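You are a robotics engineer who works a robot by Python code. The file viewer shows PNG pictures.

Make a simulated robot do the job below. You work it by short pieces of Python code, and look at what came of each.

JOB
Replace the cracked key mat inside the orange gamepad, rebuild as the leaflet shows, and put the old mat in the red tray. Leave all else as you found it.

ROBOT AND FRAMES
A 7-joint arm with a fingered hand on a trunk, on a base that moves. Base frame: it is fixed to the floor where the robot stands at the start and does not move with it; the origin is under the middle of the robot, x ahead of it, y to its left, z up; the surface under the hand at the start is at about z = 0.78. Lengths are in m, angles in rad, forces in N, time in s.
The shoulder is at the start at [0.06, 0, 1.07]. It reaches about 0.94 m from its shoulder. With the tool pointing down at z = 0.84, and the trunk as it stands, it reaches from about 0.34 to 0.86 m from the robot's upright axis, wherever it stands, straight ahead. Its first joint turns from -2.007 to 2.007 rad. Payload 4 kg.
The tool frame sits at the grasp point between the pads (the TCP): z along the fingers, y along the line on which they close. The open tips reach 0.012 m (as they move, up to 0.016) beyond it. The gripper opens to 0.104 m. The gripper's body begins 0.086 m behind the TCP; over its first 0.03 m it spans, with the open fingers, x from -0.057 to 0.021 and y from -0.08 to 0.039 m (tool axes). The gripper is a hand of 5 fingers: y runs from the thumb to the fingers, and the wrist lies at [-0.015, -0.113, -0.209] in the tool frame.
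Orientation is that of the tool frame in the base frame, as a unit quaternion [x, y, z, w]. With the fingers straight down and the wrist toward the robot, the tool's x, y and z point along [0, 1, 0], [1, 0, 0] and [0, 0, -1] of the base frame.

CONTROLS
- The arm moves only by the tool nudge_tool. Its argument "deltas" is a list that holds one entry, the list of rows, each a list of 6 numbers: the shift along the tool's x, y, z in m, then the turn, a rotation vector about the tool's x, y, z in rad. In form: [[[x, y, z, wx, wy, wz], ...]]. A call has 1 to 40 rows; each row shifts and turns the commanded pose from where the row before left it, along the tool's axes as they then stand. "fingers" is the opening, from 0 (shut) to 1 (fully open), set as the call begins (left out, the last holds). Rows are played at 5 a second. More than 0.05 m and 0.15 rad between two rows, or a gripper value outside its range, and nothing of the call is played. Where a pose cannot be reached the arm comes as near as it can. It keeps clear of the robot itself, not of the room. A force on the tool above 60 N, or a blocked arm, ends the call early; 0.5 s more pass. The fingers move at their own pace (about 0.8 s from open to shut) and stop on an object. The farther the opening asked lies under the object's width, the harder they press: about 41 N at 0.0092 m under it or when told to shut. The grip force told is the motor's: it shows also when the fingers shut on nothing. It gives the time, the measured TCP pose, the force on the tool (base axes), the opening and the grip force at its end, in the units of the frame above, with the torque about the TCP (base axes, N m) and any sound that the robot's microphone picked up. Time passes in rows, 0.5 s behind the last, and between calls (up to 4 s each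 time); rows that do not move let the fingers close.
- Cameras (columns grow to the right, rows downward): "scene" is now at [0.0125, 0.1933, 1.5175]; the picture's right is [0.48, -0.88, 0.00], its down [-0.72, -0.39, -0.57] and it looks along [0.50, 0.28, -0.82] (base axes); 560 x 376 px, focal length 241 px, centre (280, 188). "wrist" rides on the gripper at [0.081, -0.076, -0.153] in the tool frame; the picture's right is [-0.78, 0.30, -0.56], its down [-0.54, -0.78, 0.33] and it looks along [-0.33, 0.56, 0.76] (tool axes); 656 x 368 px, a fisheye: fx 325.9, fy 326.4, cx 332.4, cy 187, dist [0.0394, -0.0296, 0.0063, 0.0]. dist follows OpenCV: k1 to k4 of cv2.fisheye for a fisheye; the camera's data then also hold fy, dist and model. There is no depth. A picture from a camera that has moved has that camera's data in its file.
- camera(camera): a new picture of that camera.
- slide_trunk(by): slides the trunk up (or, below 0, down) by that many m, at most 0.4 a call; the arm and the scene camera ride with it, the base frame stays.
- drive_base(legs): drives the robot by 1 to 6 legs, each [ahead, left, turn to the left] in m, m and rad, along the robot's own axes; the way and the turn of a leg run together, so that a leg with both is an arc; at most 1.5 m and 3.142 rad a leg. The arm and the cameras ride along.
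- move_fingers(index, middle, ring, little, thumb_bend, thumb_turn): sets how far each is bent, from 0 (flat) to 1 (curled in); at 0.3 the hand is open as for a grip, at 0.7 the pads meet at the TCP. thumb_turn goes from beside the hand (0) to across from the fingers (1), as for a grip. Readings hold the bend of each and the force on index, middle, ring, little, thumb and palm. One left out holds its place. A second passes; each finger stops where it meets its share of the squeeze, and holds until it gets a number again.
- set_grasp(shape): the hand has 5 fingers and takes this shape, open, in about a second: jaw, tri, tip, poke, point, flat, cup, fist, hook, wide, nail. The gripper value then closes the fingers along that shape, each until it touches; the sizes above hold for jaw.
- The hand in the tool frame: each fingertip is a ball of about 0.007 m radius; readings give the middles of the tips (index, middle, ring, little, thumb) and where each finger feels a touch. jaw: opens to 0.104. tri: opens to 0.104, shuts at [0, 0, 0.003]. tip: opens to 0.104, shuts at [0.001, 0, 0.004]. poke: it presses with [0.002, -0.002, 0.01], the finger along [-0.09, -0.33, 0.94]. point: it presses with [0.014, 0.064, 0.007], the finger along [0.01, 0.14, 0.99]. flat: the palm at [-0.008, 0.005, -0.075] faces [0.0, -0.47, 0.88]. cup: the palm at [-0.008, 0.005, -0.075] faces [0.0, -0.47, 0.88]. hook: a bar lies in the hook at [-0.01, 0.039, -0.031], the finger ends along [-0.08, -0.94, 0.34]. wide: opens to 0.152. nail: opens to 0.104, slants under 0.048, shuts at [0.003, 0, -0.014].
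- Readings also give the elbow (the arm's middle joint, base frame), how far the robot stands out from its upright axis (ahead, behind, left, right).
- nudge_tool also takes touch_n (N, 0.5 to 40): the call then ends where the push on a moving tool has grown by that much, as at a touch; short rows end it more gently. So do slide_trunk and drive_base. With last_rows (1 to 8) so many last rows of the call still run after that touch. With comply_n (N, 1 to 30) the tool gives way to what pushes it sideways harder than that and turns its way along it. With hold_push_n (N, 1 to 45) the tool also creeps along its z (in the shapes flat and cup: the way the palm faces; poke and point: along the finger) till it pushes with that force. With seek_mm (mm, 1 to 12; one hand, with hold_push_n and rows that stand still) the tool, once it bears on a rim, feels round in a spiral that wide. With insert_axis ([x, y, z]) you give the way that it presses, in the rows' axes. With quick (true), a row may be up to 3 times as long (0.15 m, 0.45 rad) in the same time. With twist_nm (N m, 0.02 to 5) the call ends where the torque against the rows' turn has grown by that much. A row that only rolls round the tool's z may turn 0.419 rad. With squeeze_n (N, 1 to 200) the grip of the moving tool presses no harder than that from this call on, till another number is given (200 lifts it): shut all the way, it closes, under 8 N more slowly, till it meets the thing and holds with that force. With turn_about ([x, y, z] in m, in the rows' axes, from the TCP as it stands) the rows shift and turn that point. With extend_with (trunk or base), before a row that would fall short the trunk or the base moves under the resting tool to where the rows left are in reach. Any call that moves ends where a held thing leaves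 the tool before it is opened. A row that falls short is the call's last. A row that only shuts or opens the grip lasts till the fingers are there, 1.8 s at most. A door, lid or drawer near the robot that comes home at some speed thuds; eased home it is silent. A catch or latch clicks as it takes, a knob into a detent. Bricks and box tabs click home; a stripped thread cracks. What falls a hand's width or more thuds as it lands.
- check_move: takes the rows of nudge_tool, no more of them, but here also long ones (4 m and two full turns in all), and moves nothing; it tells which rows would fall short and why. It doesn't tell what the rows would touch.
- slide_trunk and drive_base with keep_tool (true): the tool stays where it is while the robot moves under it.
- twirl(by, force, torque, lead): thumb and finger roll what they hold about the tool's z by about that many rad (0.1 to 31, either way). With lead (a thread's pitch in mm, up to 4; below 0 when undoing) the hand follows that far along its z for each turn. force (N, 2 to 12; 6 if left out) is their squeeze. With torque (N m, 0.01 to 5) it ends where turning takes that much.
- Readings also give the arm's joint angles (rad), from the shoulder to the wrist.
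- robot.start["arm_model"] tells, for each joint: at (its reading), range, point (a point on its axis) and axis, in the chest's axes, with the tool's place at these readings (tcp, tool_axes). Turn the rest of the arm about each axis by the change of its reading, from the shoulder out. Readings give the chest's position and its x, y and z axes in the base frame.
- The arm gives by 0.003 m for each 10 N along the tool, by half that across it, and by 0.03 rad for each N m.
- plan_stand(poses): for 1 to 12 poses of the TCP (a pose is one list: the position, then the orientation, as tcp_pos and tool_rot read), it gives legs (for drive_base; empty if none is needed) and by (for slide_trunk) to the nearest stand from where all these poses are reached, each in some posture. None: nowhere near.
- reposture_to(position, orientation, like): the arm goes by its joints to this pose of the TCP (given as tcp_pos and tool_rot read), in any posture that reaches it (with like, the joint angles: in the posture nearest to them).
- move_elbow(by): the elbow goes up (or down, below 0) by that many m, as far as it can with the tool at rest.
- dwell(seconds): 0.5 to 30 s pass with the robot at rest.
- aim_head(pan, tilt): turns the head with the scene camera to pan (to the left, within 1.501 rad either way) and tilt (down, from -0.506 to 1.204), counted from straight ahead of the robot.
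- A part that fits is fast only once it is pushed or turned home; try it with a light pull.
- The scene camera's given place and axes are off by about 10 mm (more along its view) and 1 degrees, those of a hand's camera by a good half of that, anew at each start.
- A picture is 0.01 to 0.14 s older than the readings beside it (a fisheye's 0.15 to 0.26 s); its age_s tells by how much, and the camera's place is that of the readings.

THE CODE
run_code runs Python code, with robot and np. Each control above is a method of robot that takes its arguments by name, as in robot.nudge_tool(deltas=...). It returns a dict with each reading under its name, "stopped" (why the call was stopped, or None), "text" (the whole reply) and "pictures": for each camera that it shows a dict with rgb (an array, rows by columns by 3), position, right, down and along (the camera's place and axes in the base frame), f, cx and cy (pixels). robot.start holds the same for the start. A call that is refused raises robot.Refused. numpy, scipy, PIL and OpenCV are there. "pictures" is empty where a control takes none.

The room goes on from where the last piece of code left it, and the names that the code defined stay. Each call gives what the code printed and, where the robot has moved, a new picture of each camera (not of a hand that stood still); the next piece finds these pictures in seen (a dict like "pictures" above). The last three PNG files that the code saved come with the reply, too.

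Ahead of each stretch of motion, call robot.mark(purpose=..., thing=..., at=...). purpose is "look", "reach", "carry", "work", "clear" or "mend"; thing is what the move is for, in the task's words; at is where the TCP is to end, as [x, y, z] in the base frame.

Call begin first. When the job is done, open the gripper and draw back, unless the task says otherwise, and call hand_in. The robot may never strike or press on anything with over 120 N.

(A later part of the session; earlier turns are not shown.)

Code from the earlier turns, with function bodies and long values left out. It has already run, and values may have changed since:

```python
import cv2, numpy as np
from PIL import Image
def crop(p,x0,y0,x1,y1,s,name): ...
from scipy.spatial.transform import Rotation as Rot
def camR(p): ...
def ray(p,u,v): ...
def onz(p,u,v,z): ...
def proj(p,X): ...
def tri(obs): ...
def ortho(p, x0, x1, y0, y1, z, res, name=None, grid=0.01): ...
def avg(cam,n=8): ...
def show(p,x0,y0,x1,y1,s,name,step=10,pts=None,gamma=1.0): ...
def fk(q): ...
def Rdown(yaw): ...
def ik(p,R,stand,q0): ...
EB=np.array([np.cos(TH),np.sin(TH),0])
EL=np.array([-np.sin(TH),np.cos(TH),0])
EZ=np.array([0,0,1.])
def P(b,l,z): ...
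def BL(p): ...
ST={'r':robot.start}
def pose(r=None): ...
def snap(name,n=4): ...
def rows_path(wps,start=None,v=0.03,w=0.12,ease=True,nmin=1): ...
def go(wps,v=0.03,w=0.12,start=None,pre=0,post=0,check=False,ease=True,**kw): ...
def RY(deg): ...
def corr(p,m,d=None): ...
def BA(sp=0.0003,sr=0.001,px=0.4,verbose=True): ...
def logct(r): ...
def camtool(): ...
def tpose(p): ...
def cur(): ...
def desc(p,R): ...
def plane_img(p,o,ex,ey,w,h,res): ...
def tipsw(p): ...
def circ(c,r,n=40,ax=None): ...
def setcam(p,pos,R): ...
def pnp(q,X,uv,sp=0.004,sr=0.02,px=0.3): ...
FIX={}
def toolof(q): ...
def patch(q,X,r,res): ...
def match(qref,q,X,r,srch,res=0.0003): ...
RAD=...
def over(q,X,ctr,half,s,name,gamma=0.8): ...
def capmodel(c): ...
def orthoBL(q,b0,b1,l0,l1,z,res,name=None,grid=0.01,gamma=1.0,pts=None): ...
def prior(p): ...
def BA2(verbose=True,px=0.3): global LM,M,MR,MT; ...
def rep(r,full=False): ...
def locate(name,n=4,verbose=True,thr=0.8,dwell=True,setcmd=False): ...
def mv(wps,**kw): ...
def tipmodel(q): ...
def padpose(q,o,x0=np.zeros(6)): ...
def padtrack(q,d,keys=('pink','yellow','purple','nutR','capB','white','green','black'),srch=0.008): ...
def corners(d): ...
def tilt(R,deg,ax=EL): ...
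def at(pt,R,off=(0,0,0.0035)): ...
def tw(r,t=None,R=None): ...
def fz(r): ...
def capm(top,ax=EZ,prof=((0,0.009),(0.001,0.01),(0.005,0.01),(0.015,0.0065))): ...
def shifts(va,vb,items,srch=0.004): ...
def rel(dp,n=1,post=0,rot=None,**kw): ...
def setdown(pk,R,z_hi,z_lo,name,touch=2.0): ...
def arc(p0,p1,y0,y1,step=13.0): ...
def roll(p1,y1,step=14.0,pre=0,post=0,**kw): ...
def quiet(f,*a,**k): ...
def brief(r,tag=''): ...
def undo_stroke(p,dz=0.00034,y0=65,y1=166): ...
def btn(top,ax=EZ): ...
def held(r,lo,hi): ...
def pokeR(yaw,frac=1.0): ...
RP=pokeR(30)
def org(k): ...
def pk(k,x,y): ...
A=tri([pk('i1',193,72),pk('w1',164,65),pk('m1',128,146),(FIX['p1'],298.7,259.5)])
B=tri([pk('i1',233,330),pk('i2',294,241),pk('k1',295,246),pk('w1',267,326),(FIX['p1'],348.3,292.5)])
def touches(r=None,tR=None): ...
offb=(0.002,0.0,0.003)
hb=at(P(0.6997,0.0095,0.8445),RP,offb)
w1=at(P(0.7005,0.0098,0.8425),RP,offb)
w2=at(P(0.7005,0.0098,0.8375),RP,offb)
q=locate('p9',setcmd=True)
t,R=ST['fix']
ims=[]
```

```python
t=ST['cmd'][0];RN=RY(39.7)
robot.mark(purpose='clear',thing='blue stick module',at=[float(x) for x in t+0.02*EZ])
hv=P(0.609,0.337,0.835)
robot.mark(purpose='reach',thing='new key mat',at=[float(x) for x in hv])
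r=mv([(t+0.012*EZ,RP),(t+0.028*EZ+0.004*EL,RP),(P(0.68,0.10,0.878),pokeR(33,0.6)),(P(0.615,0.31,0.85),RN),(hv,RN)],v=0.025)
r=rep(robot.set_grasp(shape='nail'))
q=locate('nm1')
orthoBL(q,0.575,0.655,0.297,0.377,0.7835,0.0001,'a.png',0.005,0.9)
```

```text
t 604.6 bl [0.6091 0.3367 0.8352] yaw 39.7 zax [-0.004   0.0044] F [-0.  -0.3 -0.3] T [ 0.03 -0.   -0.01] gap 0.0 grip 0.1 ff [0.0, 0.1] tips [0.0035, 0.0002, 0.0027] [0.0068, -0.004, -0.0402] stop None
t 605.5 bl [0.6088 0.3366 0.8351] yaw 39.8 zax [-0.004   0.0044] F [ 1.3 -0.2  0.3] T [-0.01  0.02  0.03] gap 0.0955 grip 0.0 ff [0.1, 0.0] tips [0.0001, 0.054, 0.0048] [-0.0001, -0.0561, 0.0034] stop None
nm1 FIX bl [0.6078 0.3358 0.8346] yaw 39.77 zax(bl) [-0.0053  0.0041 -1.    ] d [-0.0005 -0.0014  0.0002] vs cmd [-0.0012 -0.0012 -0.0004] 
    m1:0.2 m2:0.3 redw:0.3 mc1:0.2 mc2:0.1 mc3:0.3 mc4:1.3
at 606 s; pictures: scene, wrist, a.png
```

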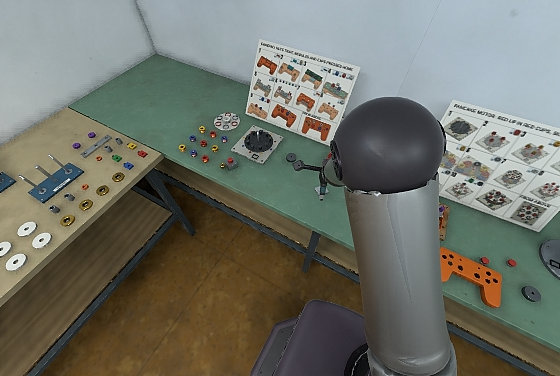

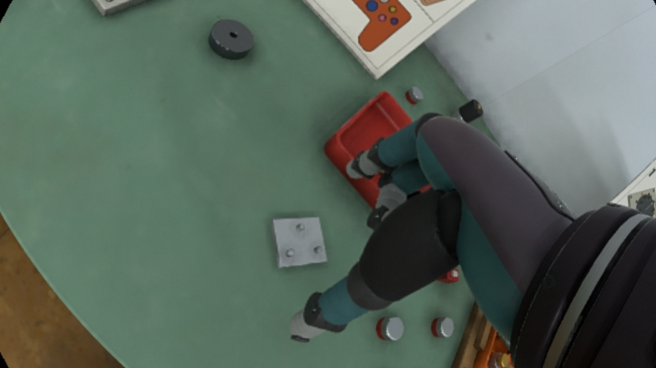

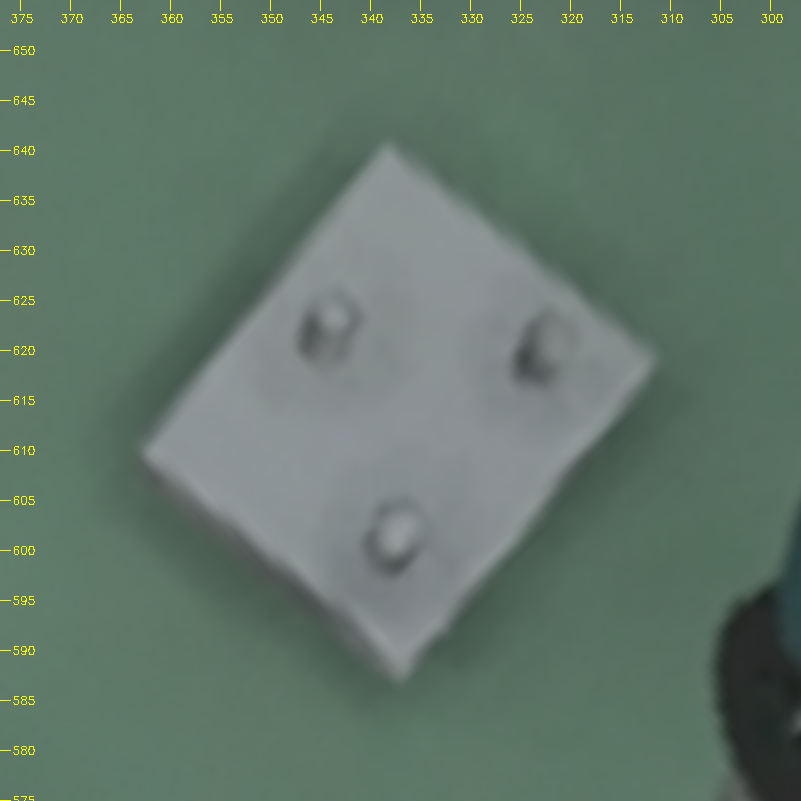

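```python
for k in ('mc1','mc2','mc3','mc4'): pass
RN=RY(40.6);offn=(0.001,-0.0005,0)
NG=P(0.6003,0.3379,0.7835);NB=P(0.6210,0.3446,0.7835);NM=(NG+NB)/2
ST['cmd']=ST['fix']
w1=at(NM+0.002*EZ,RN,offn)
robot.mark(purpose='reach',thing='new key mat',at=[float(x) for x in w1[0]-0.009*EZ])
r=mv([(w1[0]+0.02*EZ,RN),w1],v=0.012,fingers=0.28)
q=locate('nm2',setcmd=True)
tw(ST['r'],*ST['fix']);print(BL(w1[0]))
over(q,tipmodel(q)+[np.array([NG,NB])],NM,60,7,'a.png',0.8)
```

```text
t 608.0 bl [0.6135 0.3396 0.7861] yaw 40.7 zax [ 0.0042 -0.0016] F [ 0.2 -0.3 -0.4] T [0.01 0.02 0.03] gap 0.0319 grip 0.0 ff [0.1, 0.0] tips [0.002, 0.0225, -0.0148] [0.002, -0.0239, -0.0146] stop None
nm2 FIX bl [0.611  0.3405 0.7861] yaw 40.70 zax(bl) [ 0.0047 -0.0016 -1.    ] d [-0.0023 -0.0003  0.    ] vs cmd [-0.0004  0.      0.0006] 
    m2:0.2 mc1:0.1
bend [0.71, 0.93, 0.95, 0.96, 0.5, 1.0] ff [0.0, 0.0, 0.0, 0.1, 0.1, 0.0] F [-0.6, 0.4, 0.1]
[[0.6309 0.3484 0.8006]
 [0.6093 0.3305 0.8328]
 [0.6121 0.3148 0.8415]
 [0.6144 0.3025 0.8484]
 [0.588  0.3358 0.801 ]]
[0.6114 0.3405 0.7855]
at 608 s; pictures: scene, wrist, a.png
```

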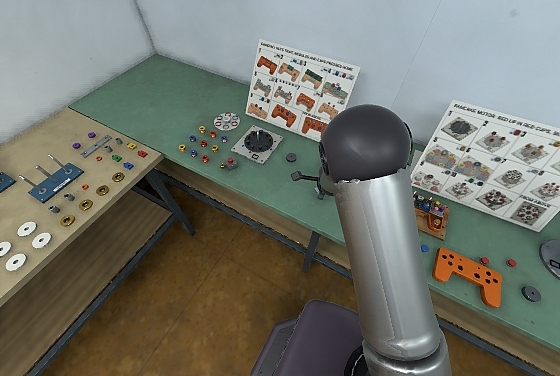

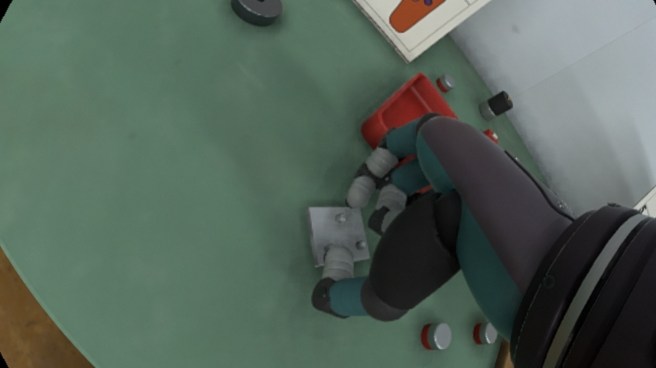

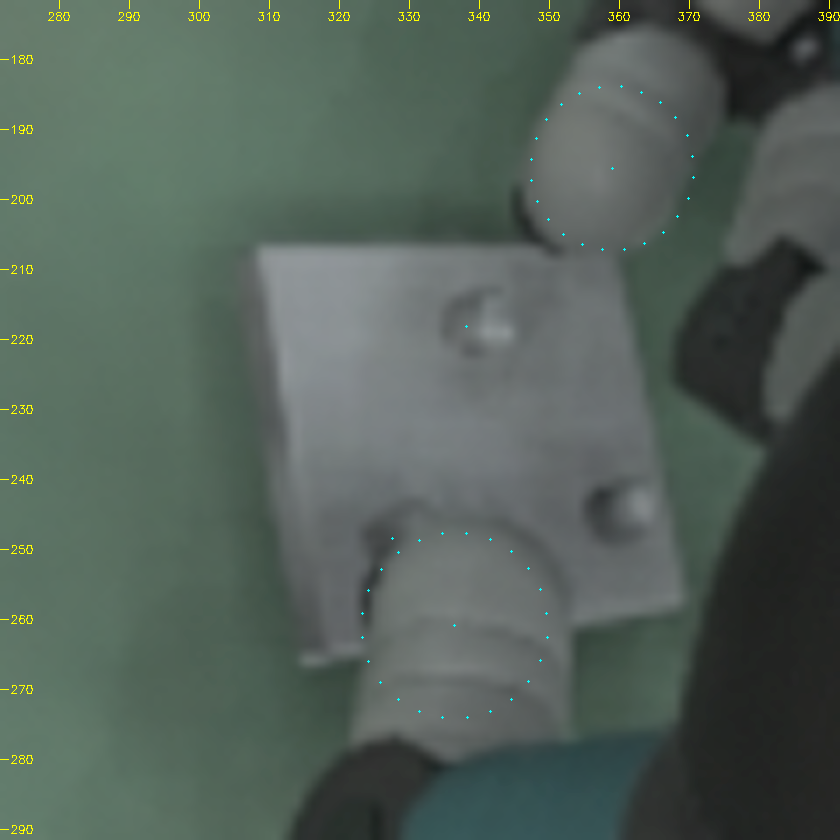

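```python
t=ST['cmd'][0]
tg=t+0.0004*EB-0.0006*EL
r=mv([(tg-0.004*EZ,RN),(tg-0.013*EZ,RN)],v=0.0015,ease=False,touch_n=2.0)
q=locate('nm3',setcmd=True);print(fz(ST['r']));tw(ST['r'],*ST['fix']);touches()
over(q,tipmodel(q)+[np.array([NG,NB])],NM,60,7,'a.png',0.8)
```

```text
t 610.5 bl [0.6129 0.3403 0.7772] yaw 40.7 zax [ 0.0042 -0.0016] F [-0.5 -0.9  1.3] T [ 0.01 -0.03  0.01] gap 0.0291 grip 0.0 ff [1.0, 0.0] tips [0.0019, 0.0222, -0.0142] [0.0026, -0.0233, -0.015] stop stopped in row 8: the force on the tool changed by as much as was asked; the commanded pose now lies on the row's line, as far along as the tool got
    touch: [[0.0015, 0.0181, -0.0074], -, -, -, -]
    stopped in row 8: the force on the tool changed by as much as was asked; the commanded pose now lies on the row's line, as far along as the tool got
nm3 FIX bl [0.6118 0.3401 0.7788] yaw 40.74 zax(bl) [ 0.0044 -0.0018 -1.    ] d [-0.0011 -0.0011  0.0007] vs cmd [0.0003 0.0002 0.0056] 
    m2:0.2 mc1:0.0
[-0.273  -0.4712  1.24  ]
bend [0.7, 0.93, 0.95, 0.96, 0.5, 1.0] ff [0.8, 0.0, 0.0, 0.1, 0.1, 0.0] F [-0.7, 0.6, 1.1]
[[0.6322 0.3488 0.7931]
 [0.6101 0.3301 0.8255]
 [0.6129 0.3144 0.8341]
 [0.6153 0.303  0.841 ]
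 [0.5887 0.3353 0.7937]]
  touch ('0.0026', '0.0184', '-0.0068') [0.6284 0.3482 0.7856]
at 611 s; pictures: scene, wrist, a.png
```

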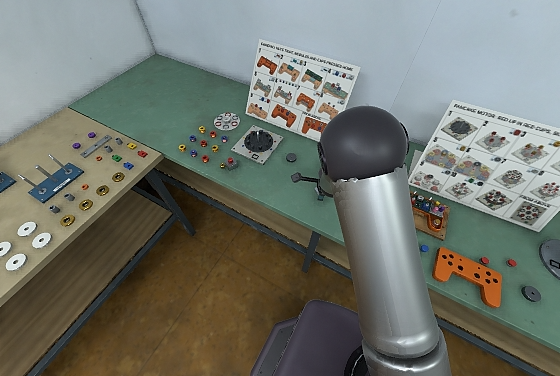

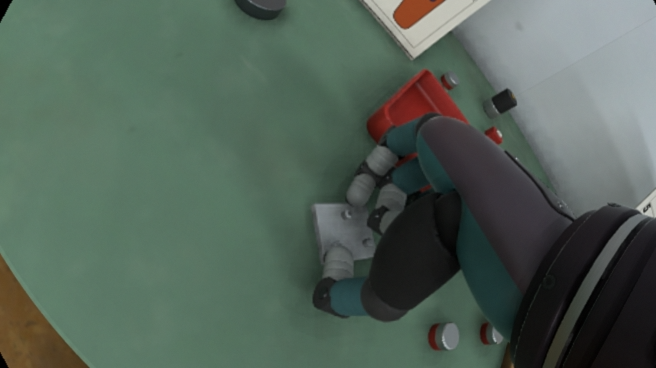

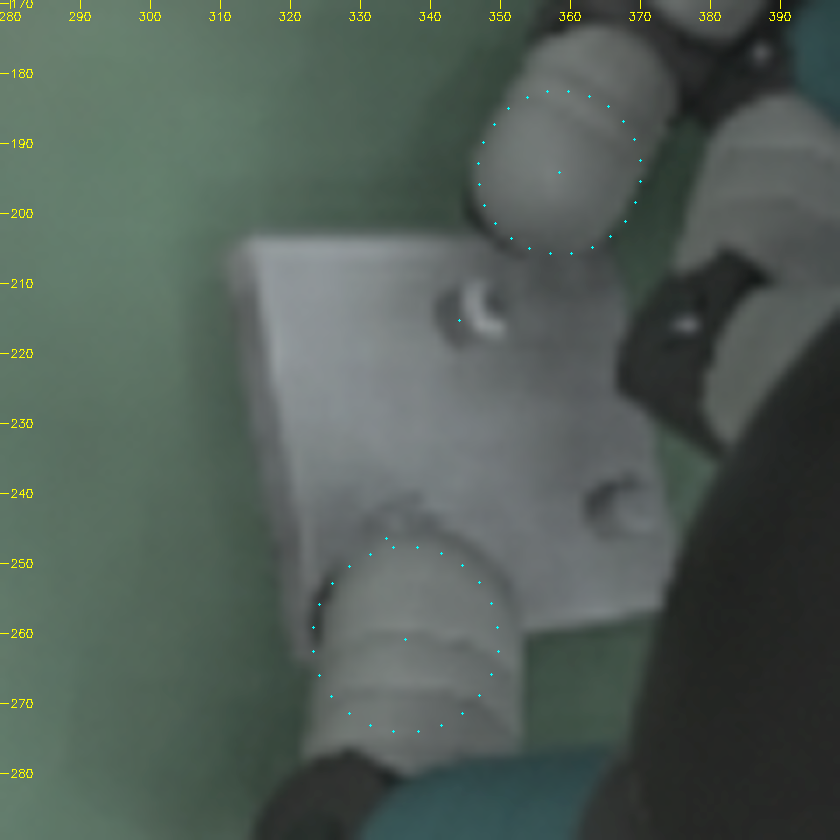

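```python
for k in ('mc1','mc2','mc3','mc4'): RAD.pop(k,None)
robot.mark(purpose='work',thing='new key mat',at=[float(x) for x in ST['cmd'][0]])
r=rep(robot.nudge_tool(deltas=[[[0.]*6]*4],fingers=0.0,squeeze_n=5,hold_push_n=1.5))
q=locate('nm4',setcmd=True);print(fz(ST['r']));tw(ST['r'],*ST['fix']);touches()
over(q,tipmodel(q)+[np.array([NG,NB])],NM,60,7,'a.png',0.8)
```

```text
t 612.6 bl [0.613  0.341  0.7792] yaw 40.7 zax [ 0.0042 -0.0016] F [-0.4 -0.8  2.8] T [-0.01  0.04 -0.03] gap 0.021 grip 5.0 ff [5.4, 6.4] tips [0.0031, 0.0174, -0.014] [0.0032, -0.0183, -0.0155] stop None
    mean force: [-0.33, -0.3, 2.04]
    touch: [[0.0033, 0.013, -0.0093], -, -, -, [0.0035, -0.0144, -0.0088]]
nm4 FIX bl [0.6119 0.3399 0.7794] yaw 40.71 zax(bl) [ 0.0047 -0.0015 -1.    ] d [-0.0011 -0.0012  0.0001] vs cmd [ 0.0001 -0.0002  0.0006] 
    m2:0.1
[-0.5895 -0.7615  2.58  ]
bend [0.72, 1.0, 1.0, 1.0, 0.5, 1.0] ff [5.4, 0.1, 0.1, 0.0, 6.5, 0.1] F [-0.8, -1.0, 2.7]
[[0.6274 0.3482 0.7934]
 [0.6118 0.3306 0.8362]
 [0.6138 0.3146 0.8427]
 [0.617  0.3036 0.8485]
 [0.5934 0.3373 0.7948]]
  touch ('0.0032', '0.0127', '-0.0103') [0.6229 0.3469 0.7897]
  touch ('0.0022', '-0.0144', '-0.0091') [0.5974 0.3376 0.7884]
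at 613 s; pictures: scene, wrist, a.png
```

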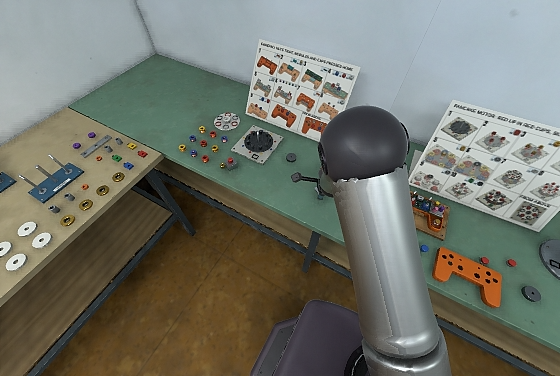

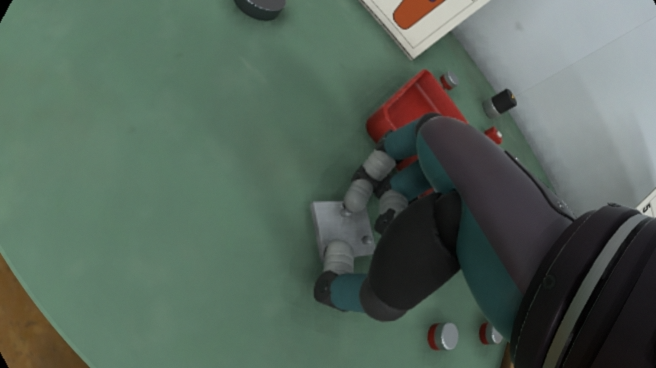

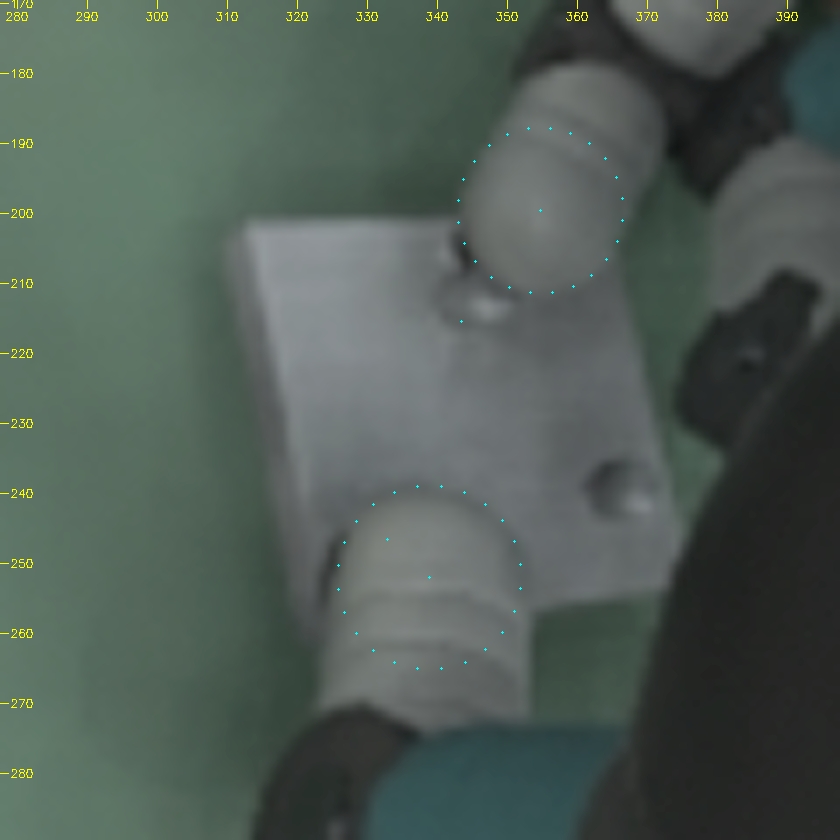

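```python
t0=ST['cmd'][0]
robot.mark(purpose='carry',thing='new key mat',at=[float(x) for x in P(0.7075,0.0905,0.806)])
r=mv([(t0+0.006*EZ,RN),(t0+0.025*EZ,RN)],v=0.005)
q=locate('nm5',setcmd=True);print(fz(ST['r']));tw(ST['r'],*ST['fix']);touches()
over(q,tipmodel(q),NM+0.025*EZ,60,7,'a.png',0.8)
```

```text
t 614.9 bl [0.6138 0.3401 0.8036] yaw 40.8 zax [-0.0098  0.0018] F [-0.7 -0.4  0.2] T [0.02 0.02 0.01] gap 0.0205 grip 5.5 ff [4.7, 4.8] tips [0.0032, 0.0171, -0.0131] [0.0032, -0.0183, -0.0155] stop None
    touch: [[0.0035, 0.0127, -0.0082], -, -, -, [0.0036, -0.0139, -0.0077]]
nm5 FIX bl [0.6124 0.34   0.803 ] yaw 40.79 zax(bl) [-0.0091  0.0018 -1.    ] d [-0.001 -0.001  0.   ] vs cmd [ 0.0005  0.0001 -0.0014] 
    m1:0.2 m2:0.3
[-0.0596 -0.2461 -0.18  ]
bend [0.72, 1.0, 1.0, 1.0, 0.5, 1.0] ff [4.7, 0.0, 0.0, 0.0, 4.8, 0.1] F [-0.2, 0.1, -1.0]
[[0.6278 0.3484 0.816 ]
 [0.6131 0.3305 0.8598]
 [0.6153 0.3146 0.8662]
 [0.6185 0.3035 0.872 ]
 [0.5942 0.3374 0.8186]]
  touch ('0.0024', '0.0132', '-0.0077') [0.6243 0.3464 0.8106]
  touch ('0.0032', '-0.0151', '-0.0079') [0.5971 0.3384 0.811 ]
at 615 s; pictures: scene, wrist, a.png
```

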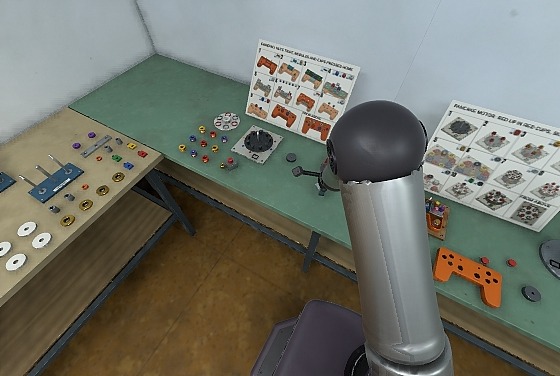

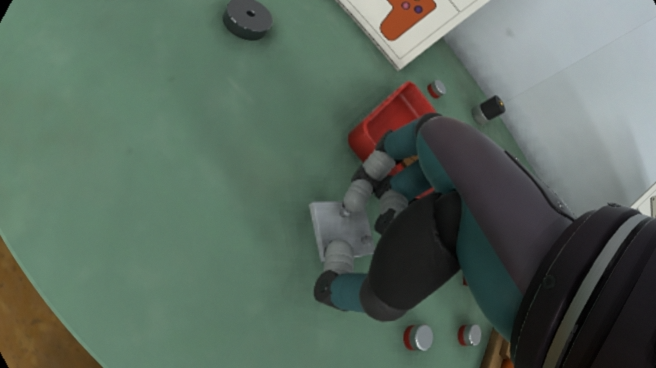

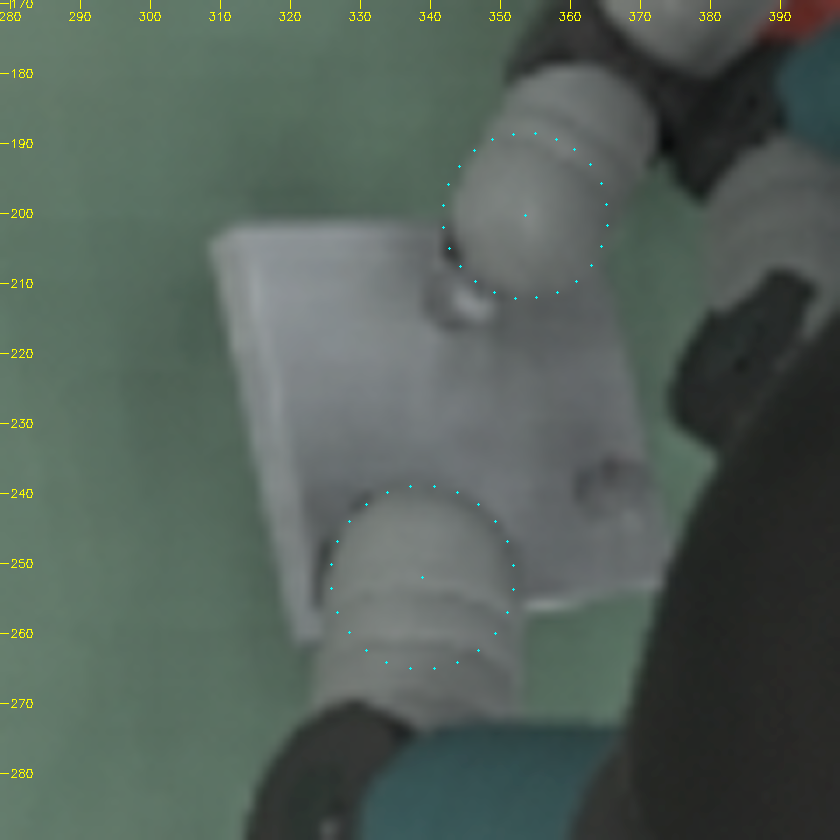

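```python
def orthoT(q,O,ex,ey,h0,h1,w0,w1,res=0.0001,gamma=0.8,name=None):
    # plane through O; image up = ex, image left = ey
    a=np.arange(h1,h0,-res);b=np.arange(w1,w0,-res)
    X=O+a[:,None,None]*ex+b[None,:,None]*ey
    uv=proj(q,X).astype(np.float32);im=cv2.remap(q['rgb'],uv[...,0],uv[...,1],cv2.INTER_CUBIC)
    im=(255*(im/255.)**gamma).astype(np.uint8)
    for g in np.arange(np.ceil(h0/0.005)*0.005,h1,0.005):
        r=int(round((h1-g)/res));cv2.line(im,(0,r),(10,r),(255,255,0),1);cv2.putText(im,'%.0f'%(g*1000),(12,r+4),0,0.38,(255,255,0),1)
    for g in np.arange(np.ceil(w0/0.005)*0.005,w1,0.005):
        c=int(round((w1-g)/res));cv2.line(im,(c,0),(c,10),(255,255,0),1);cv2.putText(im,'%.0f'%(g*1000),(c-10,22),0,0.38,(255,255,0),1)
    if name: Image.fromarray(im).save(name)
    return im
q4=FIX['nm4'];t4,R4=toolof(q4)
a=np.radians(-38.5);ex=np.cos(a)*EB+np.sin(a)*EL;ey=np.cross(EZ,ex)
O=P(0.6142,0.3374,0.7835)
Ot=R4.T@(O-t4);ext=R4.T@ex;eyt=R4.T@ey
ims=[orthoT(FIX['nm1'],O,ex,ey,-0.025,0.025,-0.025,0.025)]
for k in ('nm4','nm5'):
    t,R=toolof(FIX[k]);ims.append(orthoT(FIX[k],t+R@Ot,R@ext,R@eyt,-0.025,0.025,-0.025,0.025))
Image.fromarray(np.hstack([i[:500,:500] for i in ims])).save('a.png')
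print(Ot,ext,eyt)
```

```text
[-0.0031  0.0015 -0.0041] [-0.8339  0.5518  0.0046] [0.5519 0.8339 0.0018]
at 615 s; pictures: a.png
```

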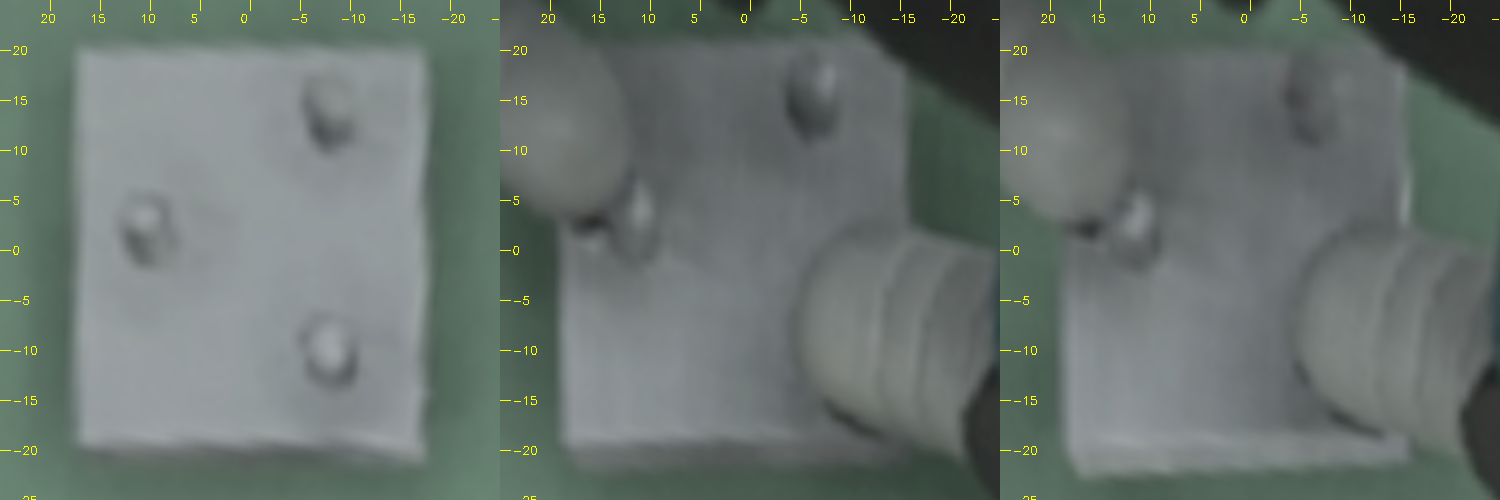

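```python
O=P(0.6142,0.3374,0.785)
a=np.radians(-37.7);ex=np.cos(a)*EB+np.sin(a)*EL;ey=np.cross(EZ,ex)
O=O-0.0002*ex+0.0016*ey
Ot=R4.T@(O-t4);ext=R4.T@ex;eyt=R4.T@ey
t,R=toolof(FIX['nm5'])
im1=orthoT(FIX['nm5'],t+R@Ot,R@ext,R@eyt,-0.025,0.025,-0.025,0.025,res=0.0000625)
def rect(im,res,h,w,c=(0,0),col=(0,255,255)):
    n=im.shape[0]/2
    for sx in (-1,1):
        for k in np.linspace(-1,1,15):
            cv2.circle(im,(int(round(n-(c[1]+sx*w/2)/res)),int(round(n-(c[0]+k*h/2)/res))),1,col,-1)
            cv2.circle(im,(int(round(n-(c[1]+k*w/2)/res)),int(round(n-(c[0]+sx*h/2)/res))),1,col,-1)
    return im
rect(im1,0.0000625,0.039,0.0345)
Image.fromarray(im1).save('a.png')
FC=P(0.7130,0.0896,0.812)
ims=[rect(orthoT(FIX[k],FC,EB,EL,-0.025,0.025,-0.025,0.025,res=0.0001),0.0001,0.041,0.036)[:500,:500] for k in ('p1','p2','p3','p5','p9','om4')]
Image.fromarray(np.vstack([np.hstack(ims[:3]),np.hstack(ims[3:])])).save('b.png')
```

```text
at 615 s; pictures: a.png, b.png
```

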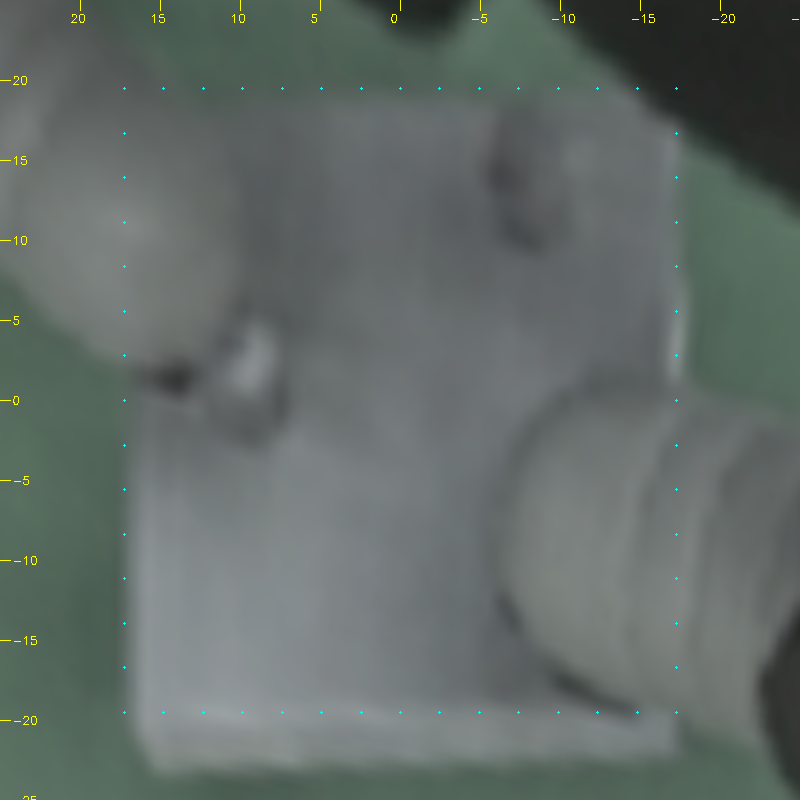

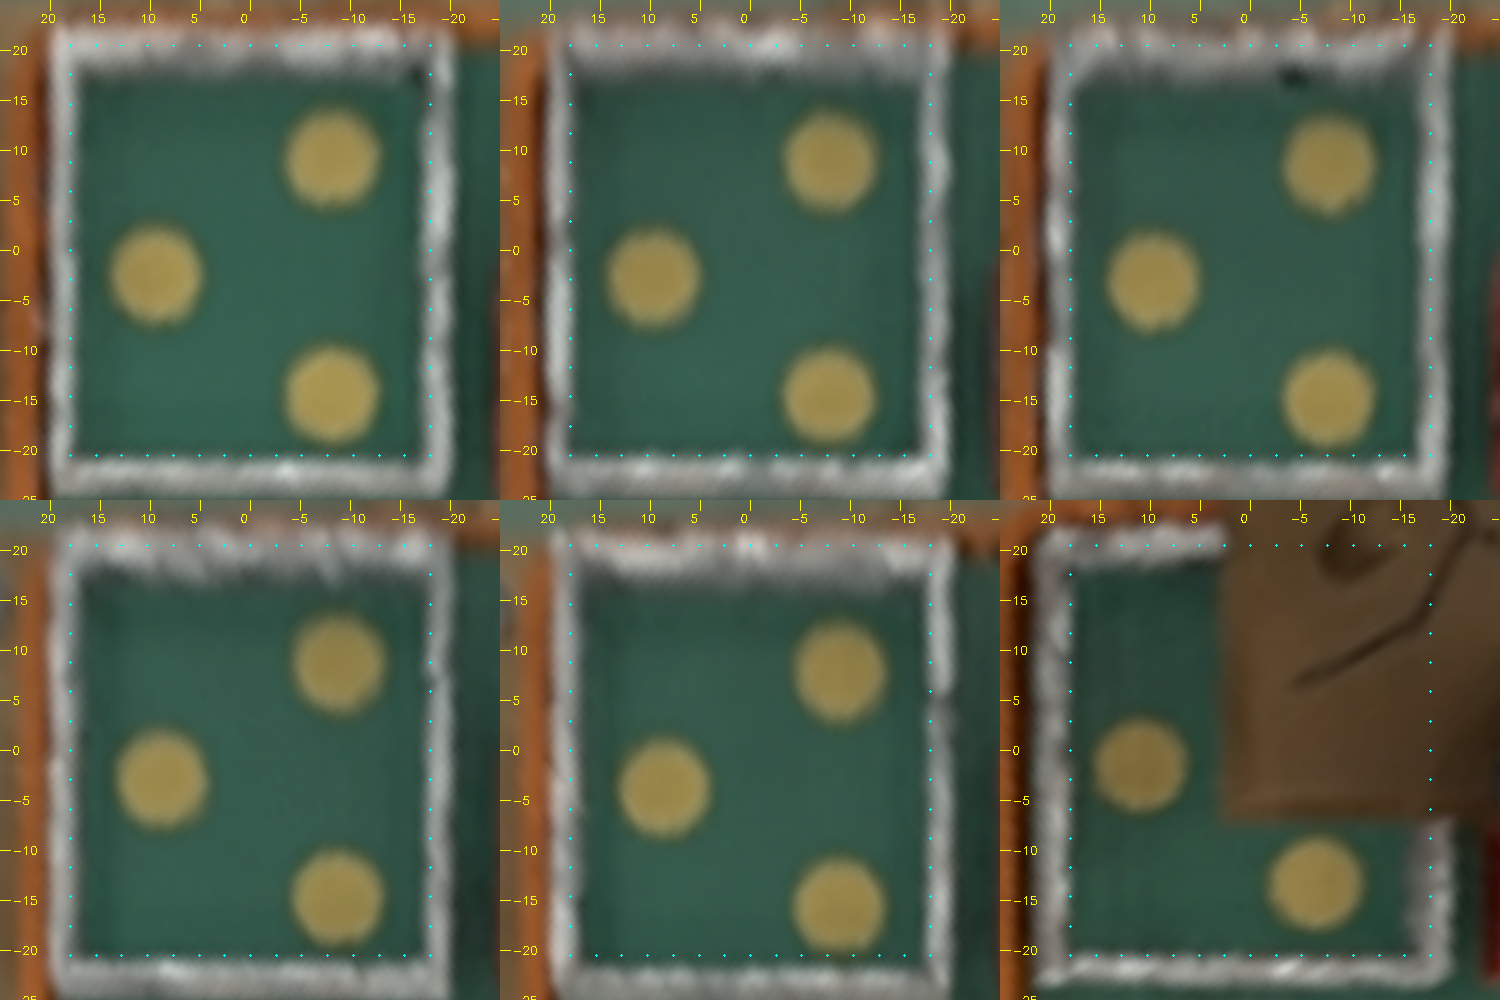

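```python
a=np.radians(-37.1);ex=np.cos(a)*EB+np.sin(a)*EL;ey=np.cross(EZ,ex)
O=O-0.0001*ex-0.0003*ey
Ot=R4.T@(O-t4);ext=R4.T@ex;eyt=R4.T@ey
Mt=np.c_[ext,eyt,np.cross(ext,eyt)]
RM=np.c_[EB,EL,EZ]@Mt.T
print(desc(np.zeros(3),RM))
def matpose(b,l,z,R=None): 
    R=RM if R is None else R
    return (P(b,l,z)-R@Ot,R)
w=matpose(0.7118,0.0897,0.8195)
robot.mark(purpose='carry',thing='new key mat',at=[float(x) for x in matpose(0.7118,0.0897,0.814)[0]])
r=mv([(P(0.625,0.31,0.835),RY(45)),(w[0]+0.03*EZ+0.035*EL-0.012*EB,RM),(w[0]+0.014*EZ,RM),w],v=0.02)
q=locate('nm6',setcmd=True);print(fz(ST['r']));touches()
def matview(k,zf=0.812,name='a.png'):
    q=FIX[k];t,R=toolof(q);Om=t+R@Ot;print('mat top centre',BL(Om),'ang',np.degrees(np.arctan2((R@ext)@EL,(R@ext)@EB)))
    i1=rect(orthoT(q,Om,R@ext,R@eyt,-0.028,0.028,-0.028,0.028,res=0.00008),0.00008,0.0385,0.0345)
    i2=rect(orthoT(q,P(0.7118,0.0897,zf),EB,EL,-0.028,0.028,-0.028,0.028,res=0.00008),0.00008,0.0425,0.0378)
    Image.fromarray(np.hstack([i1[:700,:700],i2[:700,:700]])).save(name)
matview('nm6')
```

```text
bl [0. 0. 0.] yaw 77.81 zax(bl) [ 0.0047  0.0017 -1.    ]
t 619.4 bl [0.7085 0.0887 0.8134] yaw 77.4 zax [ 0.0045 -0.0002] F [-0.  -0.3 -1.4] T [ 0.02 -0.03  0.  ] gap 0.0205 grip 4.7 ff [4.6, 4.9] tips [0.0032, 0.0171, -0.0131] [0.0032, -0.0183, -0.0155] stop None
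    touch: [[0.0022, 0.0127, -0.0074], -, -, -, [0.0028, -0.0138, -0.0079]]
nm6 FIX bl [0.7075 0.0884 0.8147] yaw 77.40 zax(bl) [ 0.005  -0.0004 -1.    ] d [-0.0006 -0.0009  0.0007] vs cmd [-0.0012 -0.0006  0.0008] 
    s1:0.1 spot1:0.2 m1:0.7 m2:0.2 redw:0.2
[0.4917 0.087  0.01  ]
  touch ('0.0029', '0.013', '-0.008') [0.7126 0.1007 0.8227]
  touch ('0.0026', '-0.0133', '-0.0082') [0.6977 0.079  0.8228]
mat top centre [0.7106 0.0891 0.8203] ang -0.40891507945070577
at 620 s; pictures: scene, wrist, a.png
```

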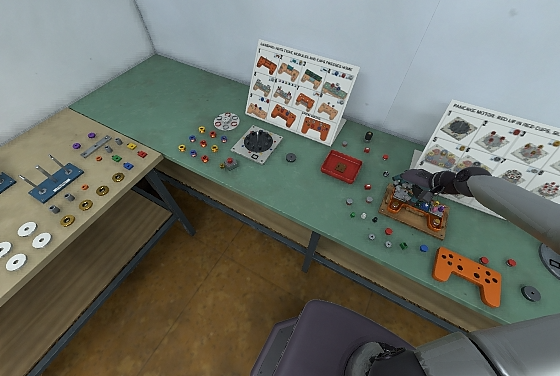

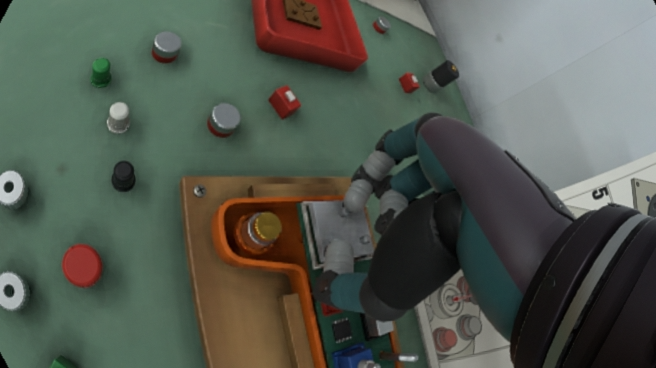

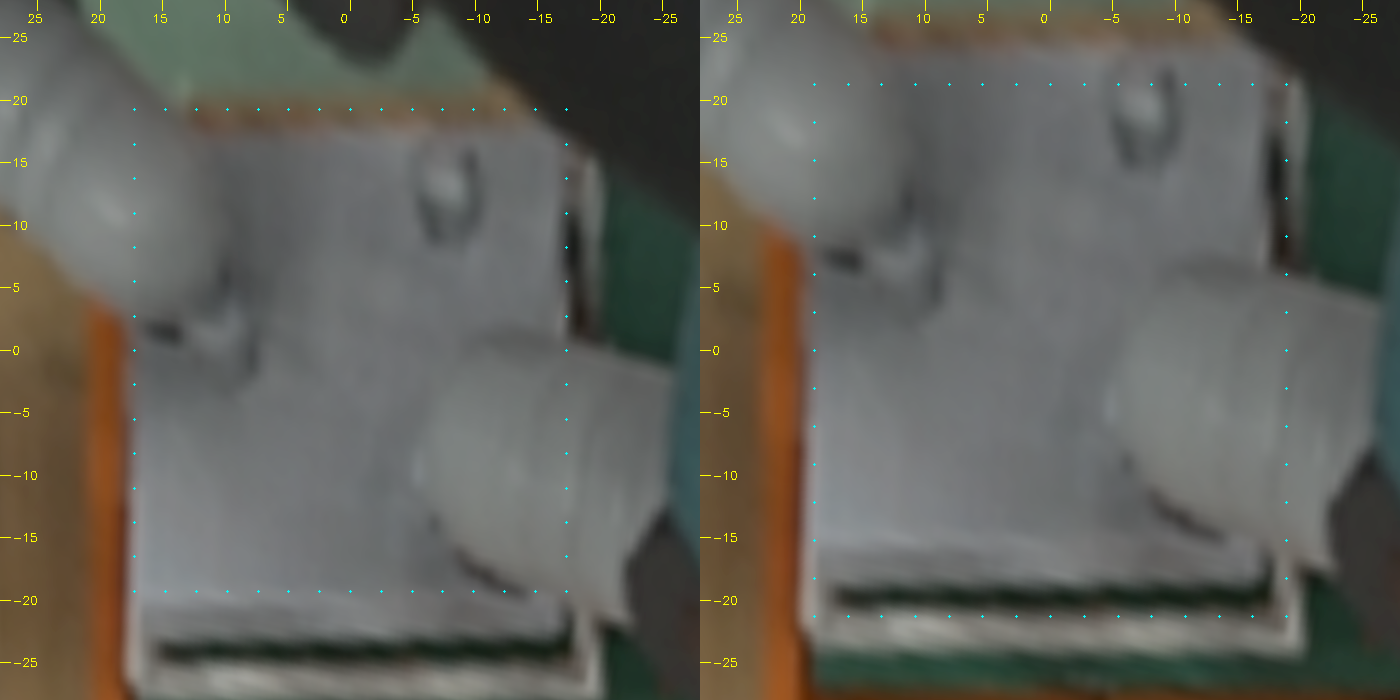

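```python
def prof(q,O,ex,ey,axis,c0,c1,s0,s1,res=0.00005):
    # mean profile across an edge; axis 0: scan along ex (range s0..s1), averaged over ey in c0..c1
    s=np.arange(s0,s1,res);c=np.linspace(c0,c1,25)
    X=O+(s[:,None,None]*ex+c[None,:,None]*ey if axis==0 else s[:,None,None]*ey+c[None,:,None]*ex)
    uv=proj(q,X).astype(np.float32);im=cv2.remap(q['rgb'].astype(np.float32),uv[...,0],uv[...,1],cv2.INTER_CUBIC)
    return s,im.mean(1)
def edge(q,O,ex,ey,axis,c0,c1,s0,s1):
    s,p=prof(q,O,ex,ey,axis,c0*1e-3,c1*1e-3,s0*1e-3,s1*1e-3)
    from scipy.ndimage import gaussian_filter1d as gf
    g=np.linalg.norm(gf(p,5,axis=0,order=1,mode='nearest'),axis=1);return round(float(s[np.argmax(g)]*1000),2)
ims=[]
for k in ('nm4','nm5','nm6'):
    q=FIX[k];t,R=toolof(q);a=(q,t+R@Ot,R@ext,R@eyt)
    print(k,'rear',edge(*a,0,2,8,16,20.5),edge(*a,0,-4,2,16,20.5),edge(*a,0,-13,-10,16,20.5),'frontbottom',edge(*a,0,8,14,-24,-21),edge(*a,0,0,6,-24,-21),edge(*a,0,-8,-2,-24,-21),edge(*a,0,-15,-10,-24,-21),'left',edge(*a,1,-18,-12,15.5,18.5),edge(*a,1,-8,-2,15.5,18.5),'right',edge(*a,1,3,8,-18.3,-15.5),edge(*a,1,10,15,-18.3,-15.5))
    ims.append(rect(orthoT(*a,-0.026,0.026,-0.026,0.026,res=0.0001),0.0001,0.0385,0.0345)[:520,:520])
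Image.fromarray(np.hstack(ims)).save('a.png')
```

```text
nm4 rear 19.85 19.7 19.95 frontbottom -22.25 -22.15 -22.2 -22.35 left 17.55 17.4 right -17.15 -17.35
nm5 rear 18.85 19.0 19.35 frontbottom -22.75 -22.65 -22.55 -22.45 left 17.05 17.3 right -17.65 -17.25
nm6 rear 17.6 17.8 17.85 frontbottom -23.3 -23.2 -23.15 -23.0 left 17.7 17.75 right -17.3 -16.8
at 620 s; pictures: a.png
```

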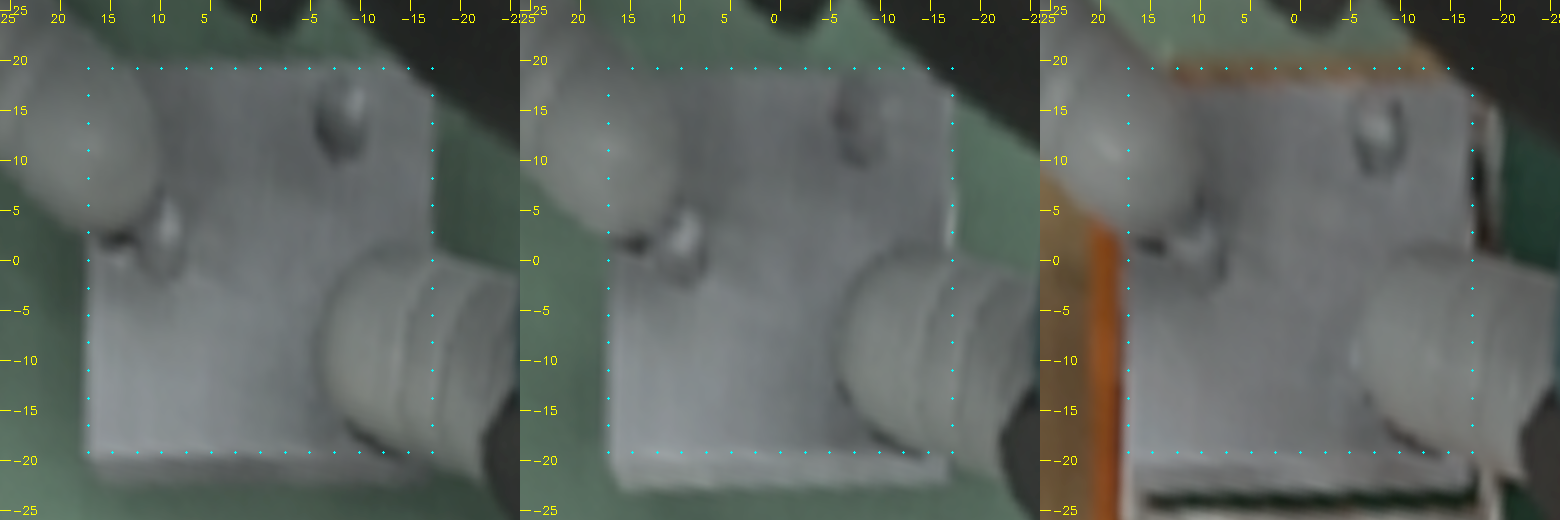

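```python
t,R=ST['cmd'];tg=t+0.0013*EB+0.0003*EL
r=mv([(tg-0.0008*EZ,R),(tg-0.0085*EZ,R)],v=0.001,ease=False,touch_n=1.8)
q=locate('nm7',setcmd=True);print(fz(ST['r']));touches()
matview('nm7')
```

```text
t 621.8 bl [0.7105 0.0891 0.8124] yaw 77.4 zax [ 0.0035 -0.0019] F [ 0.   0.1 -0.6] T [0.01 0.02 0.01] gap 0.0207 grip 4.9 ff [5.5, 5.5] tips [0.0031, 0.0168, -0.0141] [0.002, -0.0187, -0.0138] stop stopped in row 7: the force on the tool changed by as much as was asked; the commanded pose now lies on the row's line, as far along as the tool got
    touch: [[0.0032, 0.0122, -0.0091], -, -, -, [0.0017, -0.0134, -0.0079]]
    stopped in row 7: the force on the tool changed by as much as was asked; the commanded pose now lies on the row's line, as far along as the tool got
nm7 FIX bl [0.7083 0.0888 0.8121] yaw 77.37 zax(bl) [ 0.0039 -0.0013 -1.    ] d [-0.0008 -0.0003 -0.0002] vs cmd [-0.0005  0.0001  0.006 ] 
    s1:0.2 spot1:0.2 m1:0.3 m2:0.4 redw:0.0
[-0.0057 -0.2469  0.32  ]
  touch ('0.0033', '0.0119', '-0.0072') [0.7125 0.1004 0.8193]
  touch ('0.0016', '-0.014', '-0.0077') [0.6989 0.0783 0.8198]
mat top centre [0.7114 0.0895 0.8178] ang -0.436115077804903
at 624 s; pictures: scene, wrist, a.png
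```

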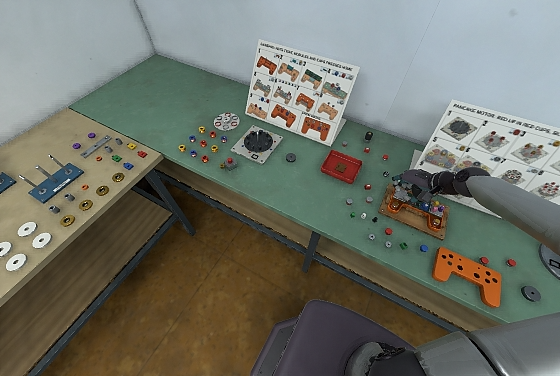

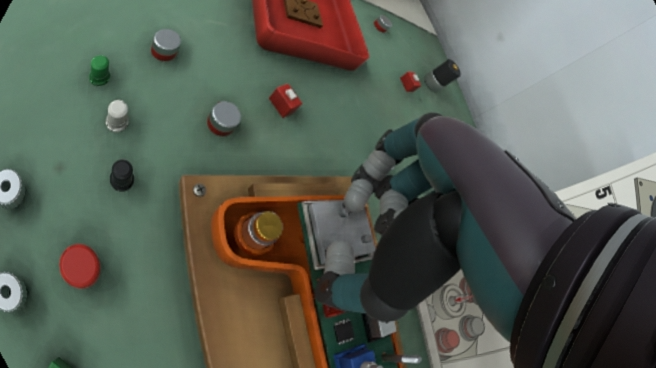

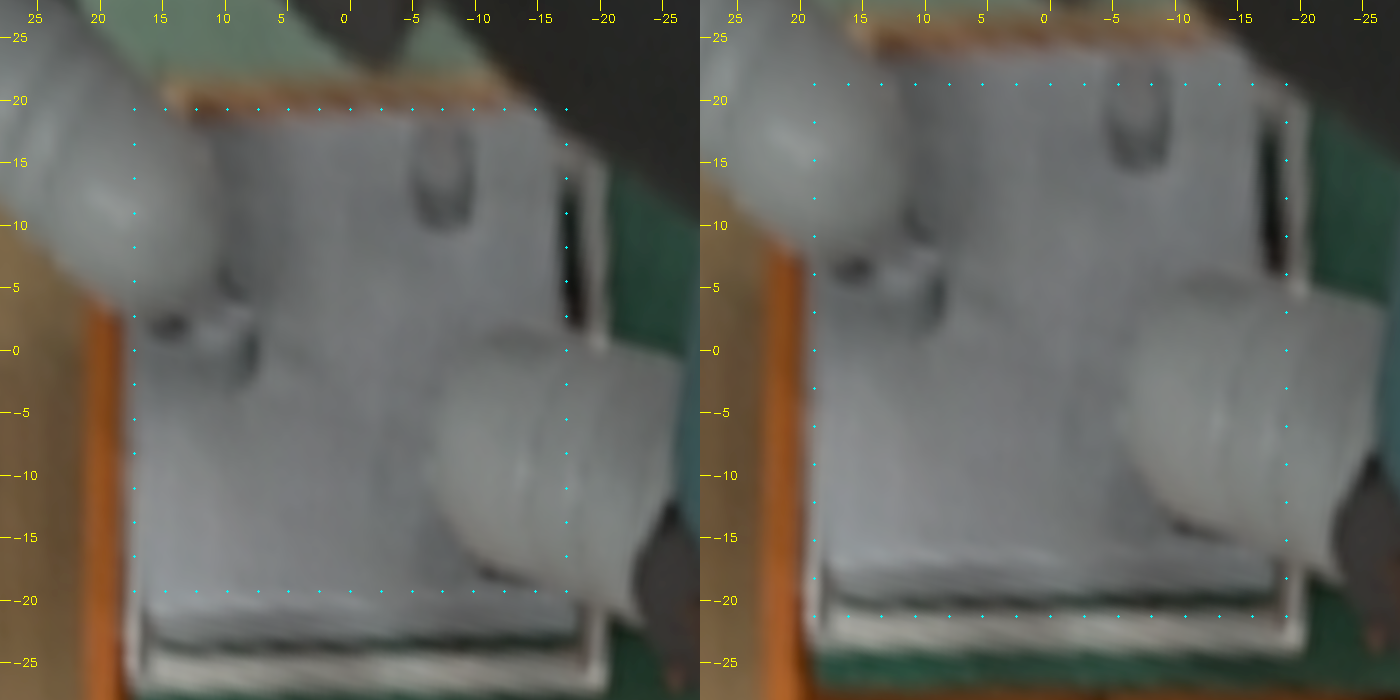

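```python
t,R=ST['cmd'];Om=t+R@Ot
R2=Rot.from_rotvec(EZ*np.radians(-1.4)).as_matrix()@R
O2=Om-0.0006*EL-0.0001*EB
r=mv([(O2+0.0004*EZ-R2@Ot,R2),(O2-0.005*EZ-R2@Ot,R2)],v=0.0008,w=0.012,ease=False,touch_n=2.2)
q=locate('nm8',setcmd=True);print(fz(ST['r']));touches()
matview('nm8')
```

```text
t 625.6 bl [0.71   0.0869 0.8113] yaw 76.2 zax [ 0.0045 -0.0002] F [ 1.5  0.1 -0.8] T [-0.02  0.01 -0.03] gap 0.0212 grip 5.1 ff [5.3, 5.3] tips [0.0031, 0.0168, -0.0141] [0.0027, -0.0185, -0.0146] stop stopped in row 7: the force on the tool changed by as much as was asked; the commanded pose now lies on the row's line, as far along as the tool got
    touch: [[0.0033, 0.0121, -0.0078], -, -, -, [0.003, -0.0153, -0.0087]]
    stopped in row 7: the force on the tool changed by as much as was asked; the commanded pose now lies on the row's line, as far along as the tool got
nm8 FIX bl [0.7086 0.0873 0.8116] yaw 76.27 zax(bl) [ 0.0044 -0.     -1.    ] d [-0.0009 -0.0002 -0.0002] vs cmd [ 0.0003 -0.001   0.0044] 
    s1:0.3 spot1:0.1 m1:0.6 m2:0.4 redw:0.0
[-0.034  0.437  0.33 ]
  touch ('0.0034', '0.0134', '-0.0083') [0.7137 0.1001 0.8199]
  touch ('0.0021', '-0.0135', '-0.0086') [0.6988 0.0777 0.8201]
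mat top centre [0.7117 0.0879 0.8172] ang -1.536885721430669
at 626 s; pictures: scene, wrist, a.png
```

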